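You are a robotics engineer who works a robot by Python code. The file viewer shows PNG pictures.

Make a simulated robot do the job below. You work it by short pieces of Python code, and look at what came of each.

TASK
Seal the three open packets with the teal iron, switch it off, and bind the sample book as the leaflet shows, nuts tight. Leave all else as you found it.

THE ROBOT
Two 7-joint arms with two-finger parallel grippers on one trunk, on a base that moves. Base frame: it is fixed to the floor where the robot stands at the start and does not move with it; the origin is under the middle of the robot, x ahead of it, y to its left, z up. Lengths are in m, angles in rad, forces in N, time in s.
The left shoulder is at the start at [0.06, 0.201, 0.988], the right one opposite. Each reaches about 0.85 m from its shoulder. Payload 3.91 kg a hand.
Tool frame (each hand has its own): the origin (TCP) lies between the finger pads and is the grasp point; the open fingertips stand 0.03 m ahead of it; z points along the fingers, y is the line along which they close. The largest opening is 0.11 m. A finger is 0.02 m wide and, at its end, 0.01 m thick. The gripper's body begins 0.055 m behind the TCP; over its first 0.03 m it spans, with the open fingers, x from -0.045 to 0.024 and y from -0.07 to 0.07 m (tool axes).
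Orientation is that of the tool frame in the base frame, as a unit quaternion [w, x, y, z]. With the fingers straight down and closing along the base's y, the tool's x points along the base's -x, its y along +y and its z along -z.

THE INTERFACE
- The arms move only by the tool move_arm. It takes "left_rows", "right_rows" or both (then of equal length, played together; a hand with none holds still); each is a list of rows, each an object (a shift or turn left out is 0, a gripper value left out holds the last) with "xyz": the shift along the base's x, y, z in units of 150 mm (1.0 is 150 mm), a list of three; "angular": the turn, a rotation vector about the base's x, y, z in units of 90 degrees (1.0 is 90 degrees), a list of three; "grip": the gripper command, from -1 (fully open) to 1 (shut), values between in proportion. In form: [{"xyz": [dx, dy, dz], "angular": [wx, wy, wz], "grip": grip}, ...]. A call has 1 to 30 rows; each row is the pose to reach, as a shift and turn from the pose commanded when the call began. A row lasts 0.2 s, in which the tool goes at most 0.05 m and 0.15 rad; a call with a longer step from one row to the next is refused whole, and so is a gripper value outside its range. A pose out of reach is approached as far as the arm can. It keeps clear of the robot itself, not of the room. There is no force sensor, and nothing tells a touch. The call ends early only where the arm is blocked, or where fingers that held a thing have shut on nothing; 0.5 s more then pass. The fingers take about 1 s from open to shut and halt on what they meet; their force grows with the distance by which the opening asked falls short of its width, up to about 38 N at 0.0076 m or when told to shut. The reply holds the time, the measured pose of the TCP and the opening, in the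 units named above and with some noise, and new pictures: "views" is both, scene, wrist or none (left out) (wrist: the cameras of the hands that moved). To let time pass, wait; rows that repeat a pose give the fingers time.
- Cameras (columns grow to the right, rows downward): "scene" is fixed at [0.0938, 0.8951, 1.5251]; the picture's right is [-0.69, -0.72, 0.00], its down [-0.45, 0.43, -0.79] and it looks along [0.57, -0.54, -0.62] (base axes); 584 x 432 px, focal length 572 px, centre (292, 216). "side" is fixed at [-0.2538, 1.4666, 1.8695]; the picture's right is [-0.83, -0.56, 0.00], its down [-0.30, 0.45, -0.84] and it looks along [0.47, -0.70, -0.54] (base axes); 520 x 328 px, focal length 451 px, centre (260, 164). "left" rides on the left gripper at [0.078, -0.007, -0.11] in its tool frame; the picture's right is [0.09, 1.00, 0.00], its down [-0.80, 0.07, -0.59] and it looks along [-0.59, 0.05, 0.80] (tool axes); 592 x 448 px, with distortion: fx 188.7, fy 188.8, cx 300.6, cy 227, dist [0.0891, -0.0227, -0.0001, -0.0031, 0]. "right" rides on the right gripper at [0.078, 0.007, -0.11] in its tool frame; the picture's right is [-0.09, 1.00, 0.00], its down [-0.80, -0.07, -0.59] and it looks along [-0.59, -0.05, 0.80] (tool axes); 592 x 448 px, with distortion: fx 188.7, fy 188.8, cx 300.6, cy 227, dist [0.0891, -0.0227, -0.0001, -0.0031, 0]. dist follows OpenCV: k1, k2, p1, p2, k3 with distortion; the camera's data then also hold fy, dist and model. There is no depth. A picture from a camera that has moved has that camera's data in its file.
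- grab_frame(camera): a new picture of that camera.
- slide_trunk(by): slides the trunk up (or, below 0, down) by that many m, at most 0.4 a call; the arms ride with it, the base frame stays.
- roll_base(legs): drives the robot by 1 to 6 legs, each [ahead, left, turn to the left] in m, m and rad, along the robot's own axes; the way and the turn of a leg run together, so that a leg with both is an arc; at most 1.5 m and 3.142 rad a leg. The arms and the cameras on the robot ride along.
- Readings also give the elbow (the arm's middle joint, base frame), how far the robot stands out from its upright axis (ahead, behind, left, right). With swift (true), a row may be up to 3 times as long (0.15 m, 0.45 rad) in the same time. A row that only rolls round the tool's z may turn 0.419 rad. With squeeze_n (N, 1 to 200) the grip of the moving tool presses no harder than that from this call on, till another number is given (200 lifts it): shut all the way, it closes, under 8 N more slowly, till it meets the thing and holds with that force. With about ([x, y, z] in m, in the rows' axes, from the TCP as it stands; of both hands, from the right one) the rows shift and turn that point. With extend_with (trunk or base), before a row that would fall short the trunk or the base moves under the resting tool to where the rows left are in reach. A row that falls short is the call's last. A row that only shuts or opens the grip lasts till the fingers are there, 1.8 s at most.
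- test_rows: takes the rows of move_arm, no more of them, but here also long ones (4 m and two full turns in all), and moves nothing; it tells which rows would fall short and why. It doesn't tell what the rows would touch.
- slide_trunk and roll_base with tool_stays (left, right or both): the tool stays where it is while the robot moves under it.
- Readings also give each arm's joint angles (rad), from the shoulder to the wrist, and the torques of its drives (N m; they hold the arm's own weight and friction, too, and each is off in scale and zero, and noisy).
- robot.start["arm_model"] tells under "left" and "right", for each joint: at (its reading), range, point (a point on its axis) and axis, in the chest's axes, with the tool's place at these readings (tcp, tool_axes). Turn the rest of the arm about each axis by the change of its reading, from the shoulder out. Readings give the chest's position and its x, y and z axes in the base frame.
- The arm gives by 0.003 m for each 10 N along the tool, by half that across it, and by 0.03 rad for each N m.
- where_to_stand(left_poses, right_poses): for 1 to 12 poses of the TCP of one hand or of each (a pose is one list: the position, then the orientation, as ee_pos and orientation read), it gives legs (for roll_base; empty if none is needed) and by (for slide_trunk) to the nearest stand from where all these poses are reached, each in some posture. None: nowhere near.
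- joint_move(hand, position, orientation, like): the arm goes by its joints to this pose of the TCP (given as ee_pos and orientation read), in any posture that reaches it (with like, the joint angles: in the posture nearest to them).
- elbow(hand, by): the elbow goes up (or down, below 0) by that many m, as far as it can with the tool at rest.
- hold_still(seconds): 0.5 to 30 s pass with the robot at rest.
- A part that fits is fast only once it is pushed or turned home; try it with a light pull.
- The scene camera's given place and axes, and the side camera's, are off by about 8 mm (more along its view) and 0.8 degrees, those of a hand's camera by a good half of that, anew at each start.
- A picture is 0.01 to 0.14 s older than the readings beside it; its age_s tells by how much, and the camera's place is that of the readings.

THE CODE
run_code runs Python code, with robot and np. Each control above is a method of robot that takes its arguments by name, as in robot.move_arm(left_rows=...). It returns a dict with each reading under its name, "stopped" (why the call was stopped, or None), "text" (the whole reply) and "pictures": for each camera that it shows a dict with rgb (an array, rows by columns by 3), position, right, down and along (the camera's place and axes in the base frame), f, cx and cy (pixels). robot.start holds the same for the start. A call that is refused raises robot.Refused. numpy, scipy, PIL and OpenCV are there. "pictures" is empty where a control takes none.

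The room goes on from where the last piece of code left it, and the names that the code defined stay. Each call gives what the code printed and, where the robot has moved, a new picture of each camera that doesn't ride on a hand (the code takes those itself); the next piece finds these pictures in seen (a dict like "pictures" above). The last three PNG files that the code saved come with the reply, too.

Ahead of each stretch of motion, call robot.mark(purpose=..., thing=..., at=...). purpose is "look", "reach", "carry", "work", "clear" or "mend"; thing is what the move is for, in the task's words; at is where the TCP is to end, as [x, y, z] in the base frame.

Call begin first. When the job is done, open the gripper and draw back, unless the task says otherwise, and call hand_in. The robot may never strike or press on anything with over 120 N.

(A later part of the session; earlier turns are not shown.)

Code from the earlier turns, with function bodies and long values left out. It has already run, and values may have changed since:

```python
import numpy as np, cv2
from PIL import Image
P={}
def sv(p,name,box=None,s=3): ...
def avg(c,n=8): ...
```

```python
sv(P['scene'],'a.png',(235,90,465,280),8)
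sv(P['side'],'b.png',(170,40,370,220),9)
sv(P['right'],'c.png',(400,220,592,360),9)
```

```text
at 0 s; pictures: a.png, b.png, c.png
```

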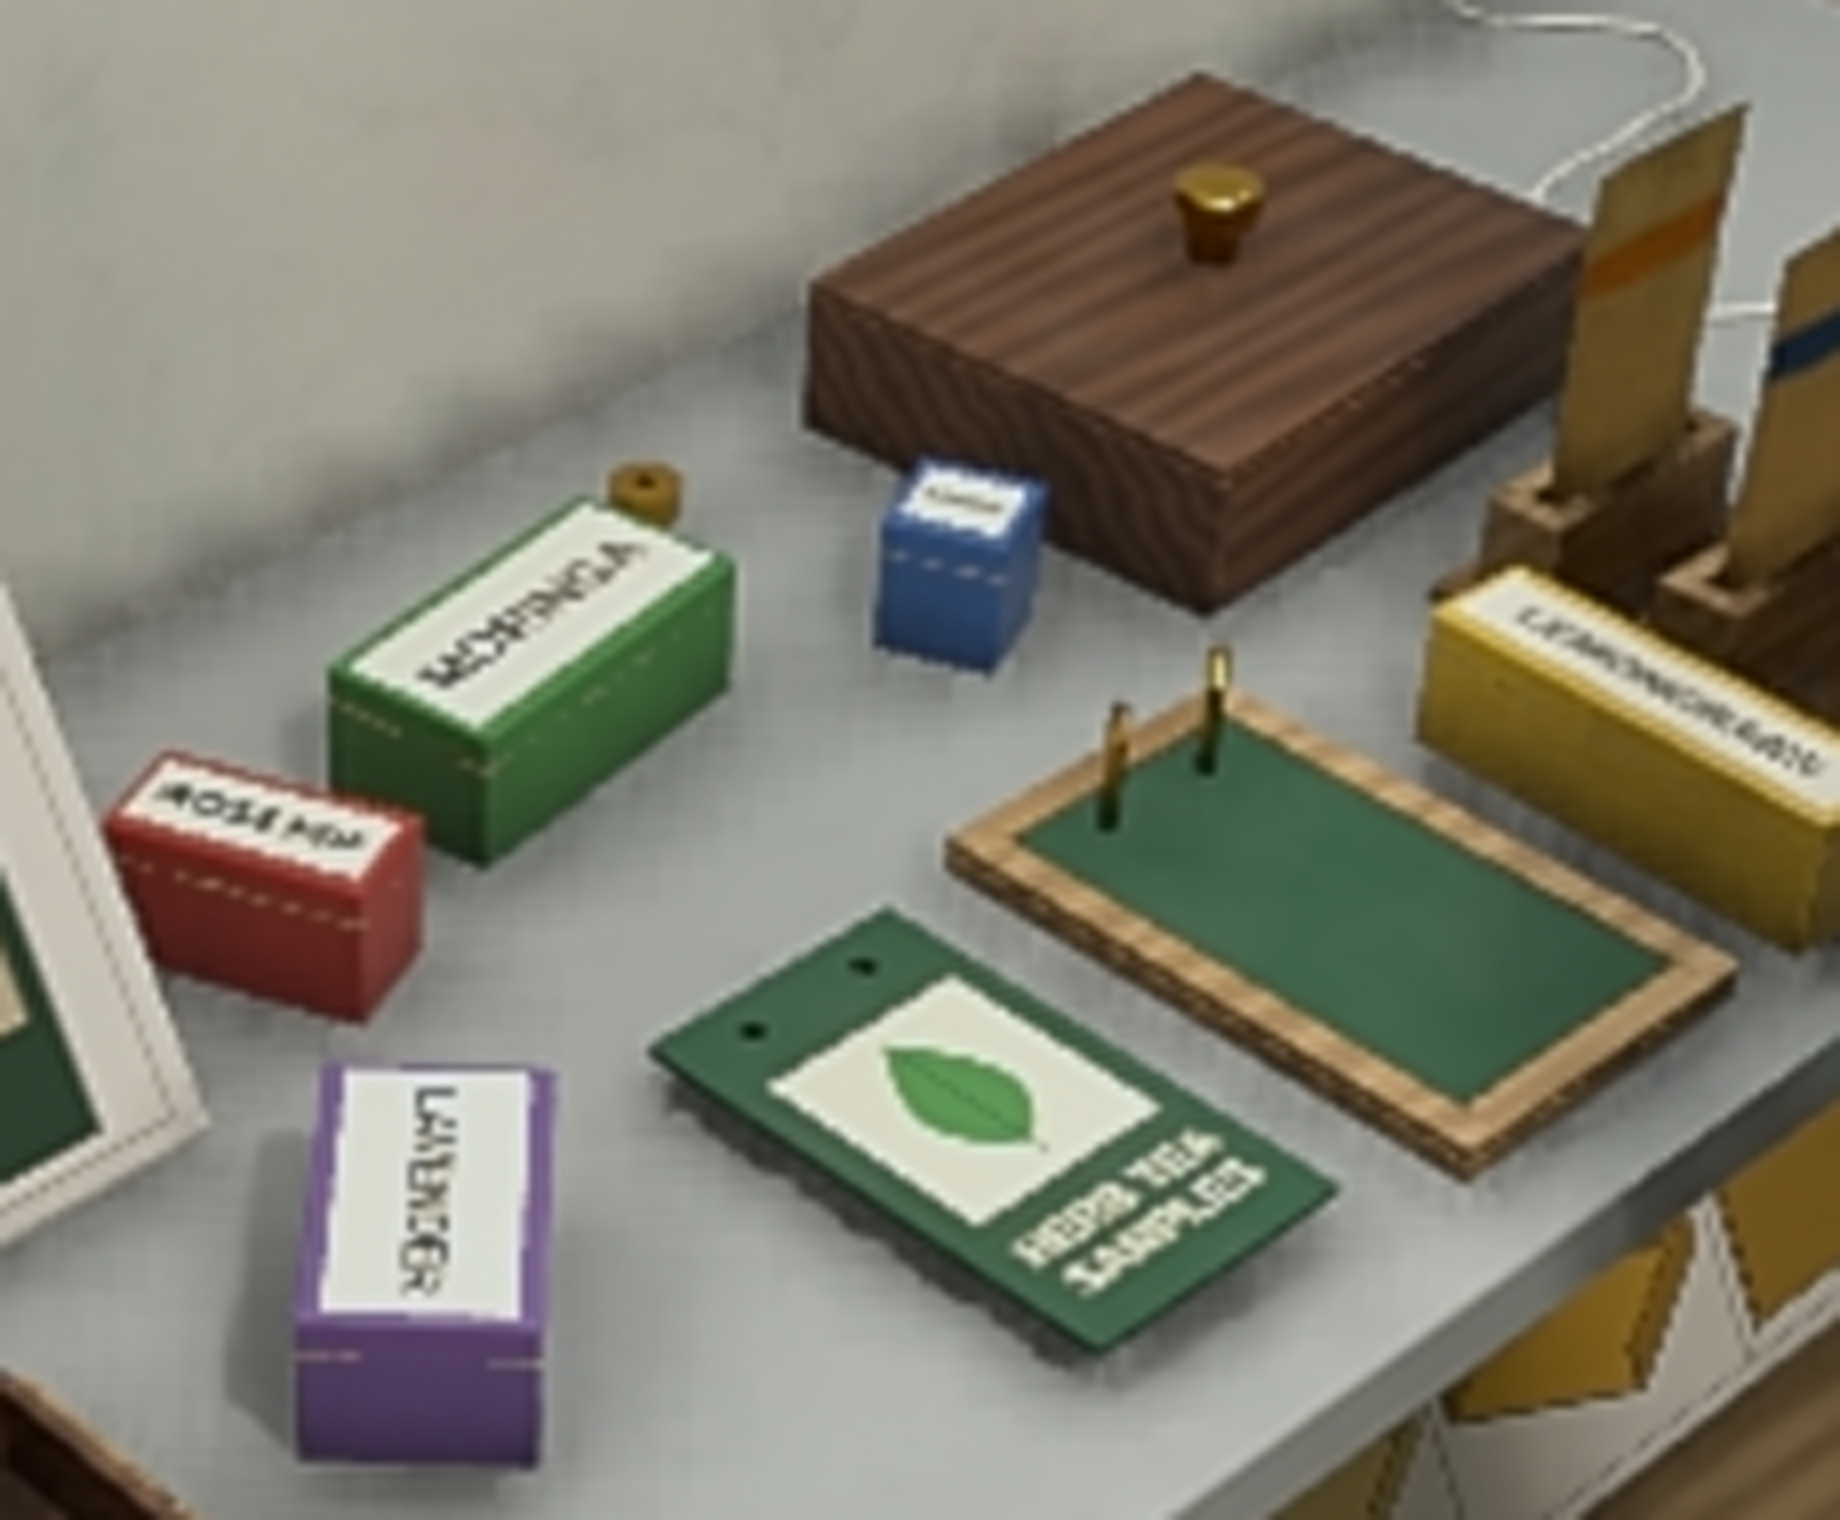

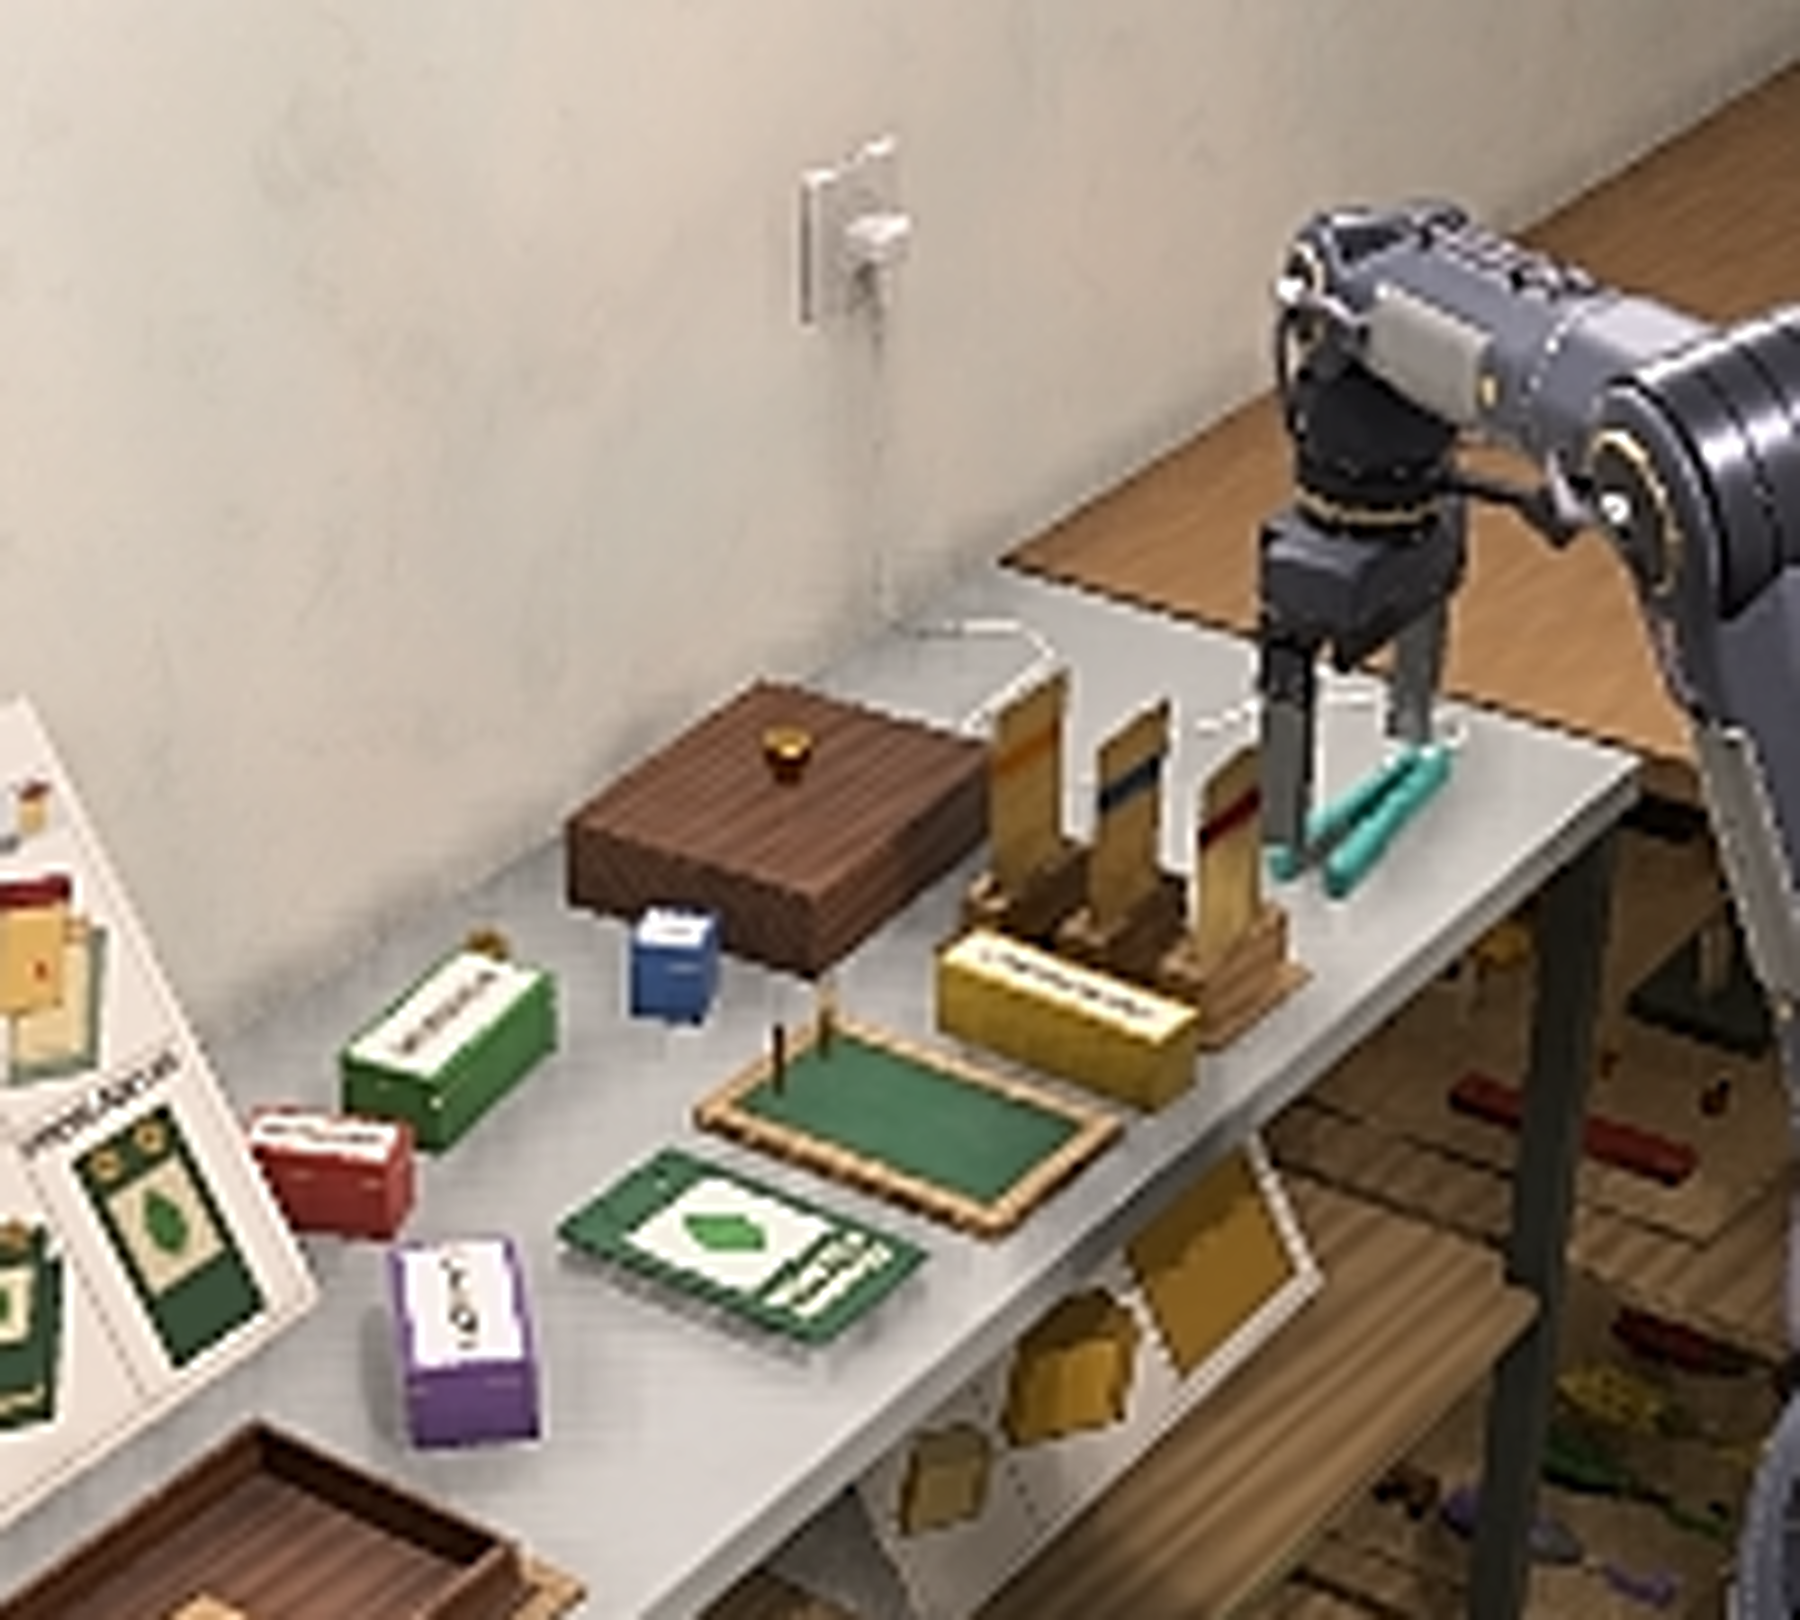

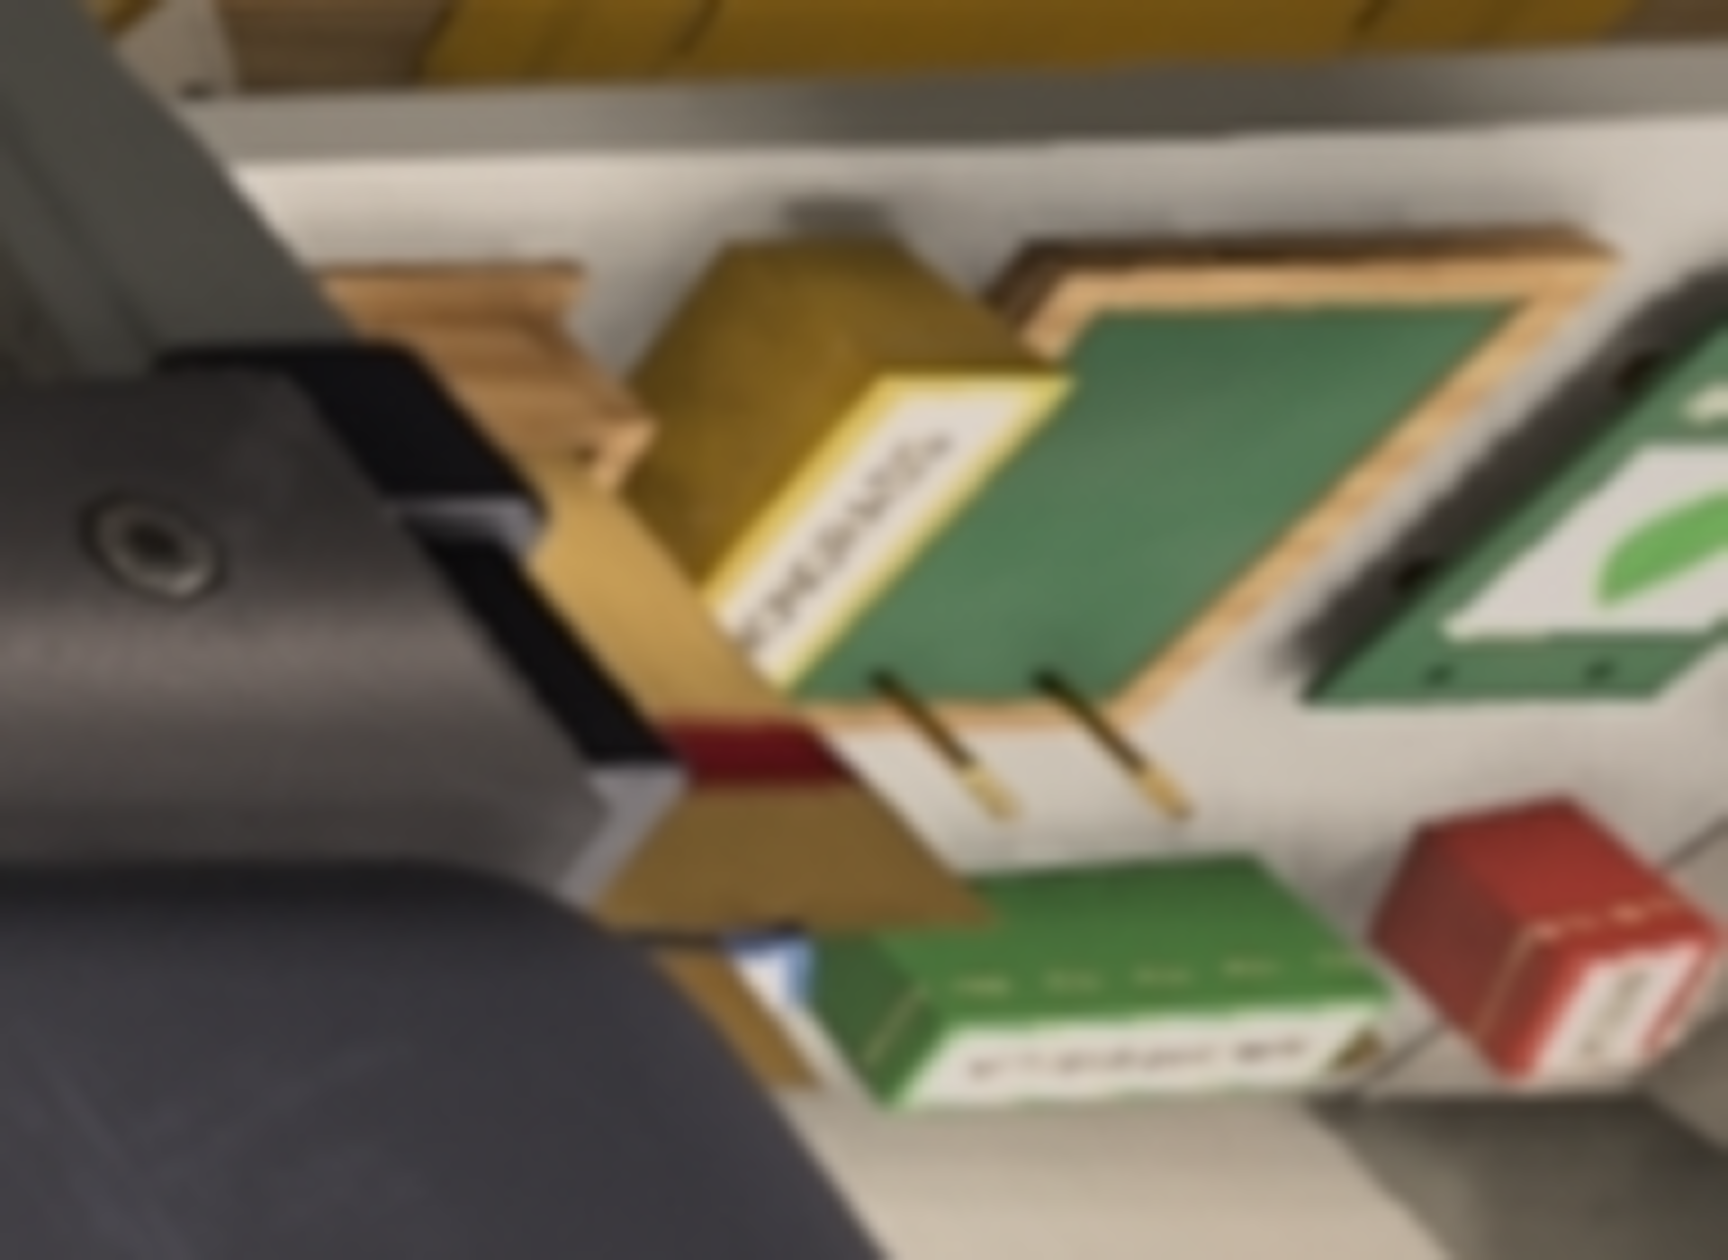

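```python
from scipy.spatial.transform import Rotation as Rot
from scipy.optimize import least_squares
np.set_printoptions(precision=4,suppress=True,linewidth=150)
def KD(p):
    K=np.array([[p['f'],0,p['cx']],[0,p.get('fy',p['f']),p['cy']],[0,0,1.]])
    return K,np.array(p.get('dist',np.zeros(5)),float)
def RM(p): return np.array([p['right'],p['down'],p['along']],float)
def ray(p,uv):
    K,D=KD(p)
    n=cv2.undistortPointsIter(np.array([[uv]],float),K,D,None,None,(cv2.TERM_CRITERIA_COUNT|cv2.TERM_CRITERIA_EPS,100,1e-9))[0,0]
    d=RM(p).T@np.array([n[0],n[1],1]);return np.array(p['position'],float),d/np.linalg.norm(d)
def proj(p,X):
    K,D=KD(p);X=np.atleast_2d(np.array(X,float))
    Xc=(X-p['position'])@RM(p).T
    return cv2.projectPoints(Xc,np.zeros(3),np.zeros(3),K,D)[0][:,0]
def onz(p,uv,z,ax=2):
    o,d=ray(p,uv);return o+d*(z-o[ax])/d[ax]
def tri(obs):
    A=np.zeros((3,3));b=np.zeros(3)
    for p,uv in obs:
        o,d=ray(p,uv);M=np.eye(3)-np.outer(d,d);A+=M;b+=M@o
    X=np.linalg.solve(A,b)
    r=least_squares(lambda X:np.concatenate([proj(p,X)[0]-uv for p,uv in obs]),X)
    return r.x,np.round(r.fun,1)
def px(box,s,u,v): return np.array([box[0]+(u+.5)/s-.5,box[1]+(v+.5)/s-.5])
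S=lambda u,v:(P['scene'],px((235,90),8,u,v))
S2=lambda u,v:(P['scene'],px((380,70),8,u,v))
D_=lambda u,v:(P['side'],px((170,40),9,u,v))
R_=lambda u,v:(P['right'],px((400,220),9,u,v))
L_=lambda u,v:(P['left'],px((30,160),7,u,v))
L2=lambda u,v:(P['left'],px((0,0),2,u,v))
R2=lambda u,v:(P['right'],px((0,0),2,u,v))
pts={'postR base':[S(1207,768),D_(826,1052),R_(880,682),L2(621,511)],
'postL base':[S(1108,826),D_(779,1092),R_(1045,682),L2(654,513)],
'postR top':[S(1220,650),D_(826,990),R_(1008,812)],
'postL top':[S(1119,706),D_(779,1025),R_(1182,812)],
'table corner':[S2(1603,535),D_(1636,765),R2(532,488),L2(-12,288)],
'cover far right':[S(888,908),D_(668,1150),R_(1308,702),L2(709,525)],
'board near left':[S(1467,1155),D_(1000,1222),R_(1615,258),L2(716,403)],
'red top left':[S2(828,505),D_(1207,782),R_(995,920),L_(1402,620)],
'red top right':[S2(972,420),D_(1260,745)],
'blue top left':[S2(626,420),D_(1100,742)],
'blue top right':[S2(772,340),D_(1168,700)],
'or top left':[S2(442,340),D_(1000,708)],
'or top right':[S2(588,260),D_(1066,668)],
'iron hinge':[S2(1215,475),L_(295,297)],
'switch':[S2(1138,493),D_(1393,765),L_(442,340)],
'tip near':[S2(1028,688),D_(1338,875),L_(890,275)],
'tip far':[S2(930,638),L_(940,378)],
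'nut':[S(645,482),D_(487,937)],
'lemon near left top':[S2(668,990),R_(1075,378),L_(1815,295)],
}
for k,v in pts.items(): print(k,*tri(v))
```

```text
postR base [0.6952 0.0457 0.8167] [-1.2 -2.8  1.   0.3 -0.2 -1.3  1.  -1.4]
postL base [0.6959 0.0865 0.8166] [-1.2 -2.6  0.9 -0.1 -0.1 -1.7  0.8 -1.2]
postR top [0.694  0.047  0.8535] [-1.  -1.8  1.1  0.3  0.3 -1.7]
postL top [0.6952 0.0871 0.8539] [-1.  -1.9  1.   0.2  0.3 -1.9]
table corner [ 0.5025 -0.4992  0.7992] [ 1.4 -1.6  1.6 -0.1 -0.5  0.7  1.4 -0.3]
cover far right [0.71   0.1583 0.8171] [-1.3 -2.1  1.1 -0.3 -0.  -1.4  0.5 -1.1]
board near left [0.5459 0.1256 0.814 ] [-0.  -2.2  0.7  0.8 -0.7 -2.5  1.5  1.3]
red top left [ 0.5676 -0.0942  0.9451] [ 0.1 -3.   0.7  0.1 -0.4 -1.   1.2 -0.4]
red top right [0.4732 0.0439 1.0524] [-0.   0.  -0.  -0.1]
blue top left [0.52   0.1041 1.058 ] [ 0.2 -0.7 -0.2  1.7]
blue top right [ 0.5671 -0.0454  1.0043] [-0.  -0.6  0.2  1.3]
or top left [ 10.2571 -16.039   -8.466 ] [-0.8 -0.8  1.3  1. ]
or top right [ 0.6408 -0.0819  0.9859] [-0.4 -0.6  0.9  1.2]
iron hinge [ 0.6089 -0.4458  0.7946] [-0.3 -0.4  0.  -0.4]
switch [ 0.6167 -0.4086  0.8001] [-0.3 -0.7  0.5  0.8  0.  -0.2]
tip near [ 0.5828 -0.2812  0.7984] [-0.7 -0.9  0.7  0.8  0.1 -0.5]
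tip far [ 0.6126 -0.2742  0.8049] [-0.5 -0.7  0.  -0.7]
nut [0.9324 0.0183 0.7856] [-0.2 -0.8  0.6  1.6]
lemon near left top [ 0.5396 -0.0129  0.8462] [ 0.6 -2.3 -0.7 -2.   1.7  0.8]
at 0 s; pictures: none, as the robot has not moved
```

```python
for i in range(3):
    r=robot.grab_frame(camera='left');print({k:v for k,v in r.items() if k!='pictures'},r['pictures']['left']['position'],r['pictures']['left']['along'])
from scipy.spatial.transform import Slerp
def q2R(q): return Rot.from_quat([q[1],q[2],q[3],q[0]])
def R2q(R): q=R.as_quat();return [q[3],q[0],q[1],q[2]]
def Rz(a): return Rot.from_euler('z',a,degrees=True)
def Ry(a): return Rot.from_euler('y',a,degrees=True)
def Rx(a): return Rot.from_euler('x',a,degrees=True)
DOWN=q2R([0,0,1,0])
CMD={h:dict(p=np.array(robot.start[h+'_ee_pos'],float),R=DOWN,w=0.11) for h in ['left','right']}
LAST=robot.start
def g(w): return float(np.clip(1-2*w/0.11,-1,1))
def plan(h,wps,v=0.04,wv=0.12,n=None,ease=True,rnd=0.0):
    """wps: list of (pos,R,width) ; returns poses"""
    c=CMD[h];Ps=[c['p']];Rs=[c['R']];Ws=[c['w']]
    for w in wps:
        w=list(w)+[None]*(3-len(w))
        Ps.append(Ps[-1] if w[0] is None else np.array(w[0],float));Rs.append(Rs[-1] if w[1] is None else w[1]);Ws.append(Ws[-1] if w[2] is None else w[2])
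    L=[max(np.linalg.norm(Ps[i+1]-Ps[i])/v,(Rs[i+1]*Rs[i].inv()).magnitude()/wv,1e-3) for i in range(len(Ps)-1)]
    T=np.r_[0,np.cumsum(L)]
    if n is None: n=max(1,int(np.ceil(T[-1]+(1 if ease and T[-1]>2 else 0))))
    st=np.ones(n)
    if ease and n>3: st[0]=st[-1]=0.5
    s=np.cumsum(st)/st.sum()*T[-1];s[-1]=T[-1]
    sl=Slerp(T,Rot.concatenate(Rs));Ps=np.array(Ps)
    f=lambda t:np.array([np.interp(t,T,Ps[:,k]) for k in range(3)])
    out=[]
    for t in s:
        r_=min(rnd,t,T[-1]-t)
        p=np.mean([f(t+e*r_) for e in np.linspace(-1,1,9)],0)
        out.append((p,sl(min(t,T[-1])),float(np.interp(t,T,Ws))))
    return out
def rows(h,poses):
    c=CMD[h];o=[];pw=c['w']
    for p,R,w in poses:
        d={'xyz':((p-c['p'])/0.15).tolist(),'angular':((R*c['R'].inv()).as_rotvec()/(np.pi/2)).tolist()}
        if abs(w-pw)>1e-9: d['grip']=g(w);pw=w
        o.append(d)
    return o
def rep(r,hs):
    print('t',r['time'],'stopped',r['stopped'])
    for h in hs:
        e=(q2R(r[h+'_orientation'])*CMD[h]['R'].inv()).as_rotvec()
        print(h,'cmd',CMD[h]['p'],'meas',np.array(r[h+'_ee_pos']),'rot err',e,'w',r[h+'_gripper_width'])
        print('   q',np.array(r[h+'_joint angles']),'tau',np.array(r[h+'_joint torques']))
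def run(left=None,right=None,quiet=False,**kw):
    global LAST
    pl={h:x for h,x in (('left',left),('right',right)) if x is not None}
    n=len(list(pl.values())[0])
    for i in range(0,n,30):
        r=robot.move_arm(**{h+'_rows':rows(h,x[i:i+30]) for h,x in pl.items()},**kw);LAST=r
        for h,x in pl.items():
            p,R,w=x[i:i+30][-1];CMD[h]=dict(p=p.copy(),R=R,w=w)
        if r['stopped']:
            print(r['text']);break
    if not quiet or r['stopped']: rep(r,pl)
    return r
def go(h,wps,v=0.04,wv=0.12,n=None,rnd=0.0,ease=True,**kw): return run(**{h:plan(h,wps,v,wv,n,ease,rnd)},**kw)
def test(h,wps):
    c=CMD[h];ps=[(np.array(w[0],float),w[1],c['w']) for w in wps]
    r=robot.test_rows(**{h+'_rows':rows(h,ps)});print(r['text'])
VIEWS={'left':[P['left']],'right':[P['right']]}
def shot(c,n=6):
    p=avg(c,n)
    if c in VIEWS: VIEWS[c].append(p);p['id']=len(VIEWS[c])-1;print(c,'view',p['id'],p['position'])
    return p
RI=Rz(-90)*DOWN
test('right',[([0.52,-0.40,1.0],RI),([0.61,-0.41,0.90],RI),([0.61,-0.41,0.82],RI),([0.57,-0.2,0.96],RI),([0.71,-0.2,0.96],RI)])
```

```text
{'stopped': None, 'text': 'taken', 'taken': ''} [ 0.3681 -0.0093  1.1532] [ 0.5915  0.0517 -0.8046]
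{'stopped': None, 'text': 'taken', 'taken': ''} [ 0.3681 -0.0093  1.1532] [ 0.5915  0.0517 -0.8046]
{'stopped': None, 'text': 'taken', 'taken': ''} [ 0.3681 -0.0093  1.1532] [ 0.5915  0.0517 -0.8046]
right hand would fall short: row 5 (row 5: joint 4 at its end (1 is at the shoulder); short by 0.024 m and 0.0 rad; the last pose is in reach with the trunk moved by 0.15 m; with extend_with the robot looks for a place from which the rows are in reach)
at 0 s; pictures: scene, side
```

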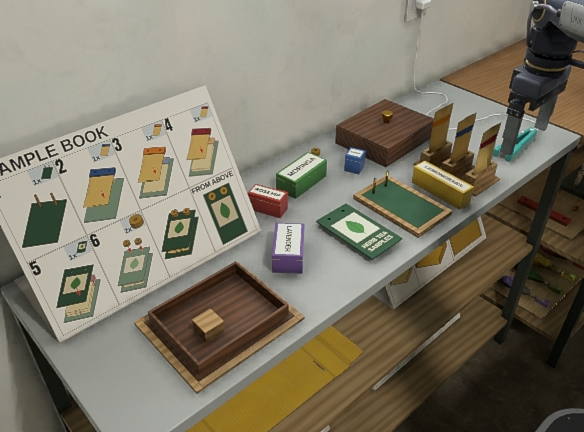

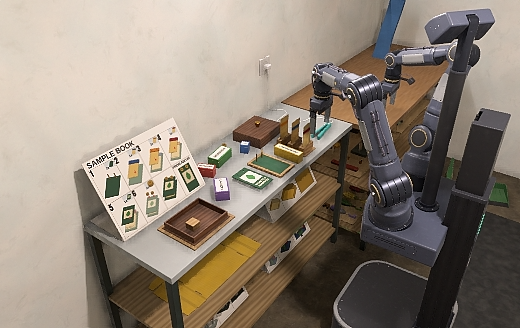

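```python
for k in ['red top left','red top right','blue top left','blue top right','or top left','or top right']:
    print(k,[onz(p,uv,0.942) for p,uv in pts[k]])
print('nut',[onz(p,uv,0.815) for p,uv in pts['nut']])
print('nut2',onz(*R_(1360,1050),0.81))
print('base',tri([L2(622,70),R2(860,140)]))
for z in [0.2,0.25,0.3]: print(onz(*L2(622,72),z),onz(*R2(860,140),z))
print('floor base',onz(*L2(622,86),0.05))
print('leg',onz(*L2(405,218),0.0),onz(*R2(580,303),0.),onz(*R2(555,230),0.))
print('wood table corner',onz(*R2(485,333),0.81))
for nm,uv in dict(m1=(585,497),m2=(735,557),m3=(487,740),m4=(330,668)).items(): print(nm,onz(*S(*uv),0.845))
RD=DOWN
print(robot.where_to_stand(left_poses=[[0.9,0.06,0.83]+R2q(RD),[0.9,0.06,0.93]+R2q(RD),[0.92,0.2,0.83]+R2q(RD),[0.62,0.2,0.84]+R2q(RD)],right_poses=[[0.71,-0.2,1.0]+R2q(RI),[0.6,-0.4,0.82]+R2q(RI)]))
```

```text
red top left [array([ 0.5638, -0.0887,  0.942 ]), array([ 0.5734, -0.0985,  0.942 ]), array([ 0.577 , -0.0865,  0.942 ]), array([ 0.5717, -0.0973,  0.942 ])]
red top right [array([ 0.5618, -0.155 ,  0.942 ]), array([ 0.571 , -0.1476,  0.942 ])]
blue top left [array([ 0.6243, -0.0894,  0.942 ]), array([ 0.6385, -0.1058,  0.942 ])]
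blue top right [array([ 0.6222, -0.1557,  0.942 ]), array([ 0.6336, -0.1651,  0.942 ])]
or top left [array([ 0.6835, -0.0914,  0.942 ]), array([ 0.6995, -0.1097,  0.942 ])]
or top right [array([ 0.6831, -0.1597,  0.942 ]), array([ 0.6954, -0.1674,  0.942 ])]
nut [array([0.896 , 0.0553, 0.815 ]), array([0.9119, 0.0476, 0.815 ])]
nut2 [0.939  0.3154 0.81  ]
base (array([0.2508, 0.0178, 0.3012]), array([ 1.5, -2.2, -0.8,  2.5]))
[0.2447 0.0168 0.2   ] [0.2467 0.0699 0.2   ]
[0.2512 0.0155 0.25  ] [0.2458 0.0444 0.25  ]
[0.2577 0.0141 0.3   ] [0.2449 0.0188 0.3   ]
floor base [0.2444 0.0232 0.05  ]
leg [ 0.5235 -0.4906  0.    ] [ 0.5197 -0.4818  0.    ] [ 0.3455 -0.5219  0.    ]
wood table corner [ 0.326  -0.4981  0.81  ]
m1 [0.8682 0.1088 0.845 ]
m2 [0.8173 0.1009 0.845 ]
m3 [0.8006 0.212  0.845 ]
m4 [0.8538 0.2189 0.845 ]
{'stopped': None, 'text': 'legs: [[0.225, 0.225, 0.0], [0.0, 0.0, -0.524]]\nby: 0.1', 'legs': [[0.225, 0.225, 0.0], [0.0, 0.0, -0.524]], 'by': 0.1, 'pictures': {}}
at 0 s; pictures: scene, side
```

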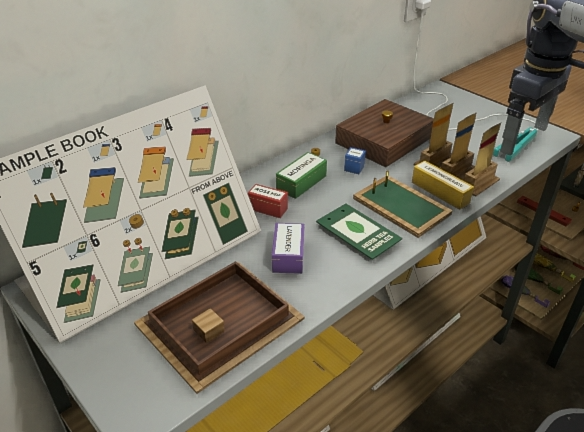

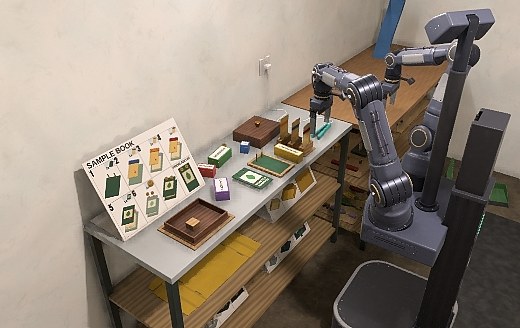

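```python
robot.mark(purpose='reach',thing='teal iron switch',at=[0.61,-0.41,0.90])
r=robot.roll_base(legs=[[0.14,0.05,0]]);print(r['text'])
def sync(r,hs=('left','right')):
    for h in hs:
        CMD[h]['p']=np.array(r[h+'_ee_pos'],float);CMD[h]['R']=q2R(r[h+'_orientation'])
sync(r)
pl=shot('left');pr0=shot('right')
r=go('right',[([0.60,-0.405,0.93],RI,0.0)])
pr=shot('right')
sv(pl,'a.png',s=3);sv(pr0,'b.png',s=3);sv(pr,'c.png',s=3)
```

```text
time: 1.7
left_ee_pos: [0.5834, 0.0498, 1.0408]
left_orientation: [-0.002, -0.002, 1.0, 0.001]
left_gripper_width: 0.1101
left_joint angles: [-0.672, 0.574, -0.07, 1.36, -0.25, 1.419, 0.674]
left_joint torques: [-6.02, -15.66, 1.09, -6.18, -0.05, 0.08, -0.06]
left_elbow: [0.3433, 0.2431, 1.2941]
right_ee_pos: [0.4473, -0.3513, 1.0018]
right_orientation: [-0.001, -0.002, 1.0, 0.001]
right_gripper_width: 0.11
right_joint angles: [0.346, -0.101, -0.075, 1.868, -0.344, 1.248, -0.333]
right_joint torques: [-1.91, -6.48, 2.25, -5.8, -0.02, 0.13, -0.01]
right_elbow: [0.167, -0.2541, 1.3072]
trunk travel left (down, up): [-0.432, 0.158]
robot x, y, heading: [0.1384, 0.0494, 0.008]
stands out: [0.499, 0.287, 0.298, 0.473]
chest position: [0.1389, 0.0491, 0.9881]
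chest axes: [[1.0, 0.0039, -0.0017], [-0.0039, 1.0, 0.0008], [0.0017, -0.0008, 1.0]]
left view 1 [0.5058 0.0438 1.1518]
right view 1 [ 0.371  -0.3446  1.1127]
t 5.9 stopped None
right cmd [ 0.6   -0.405  0.93 ] meas [ 0.5991 -0.4054  0.9308] rot err [ 0.      0.0057 -0.    ] w 0.0
   q [ 0.288  0.433 -0.218  1.405 -0.243  1.161  1.173] tau [ -5.09 -13.39   1.8   -5.79  -0.06  -0.05   0.03]
right view 2 [ 0.6071 -0.3278  1.0408]
at 6 s; pictures: scene, side, a.png, b.png, c.png
```

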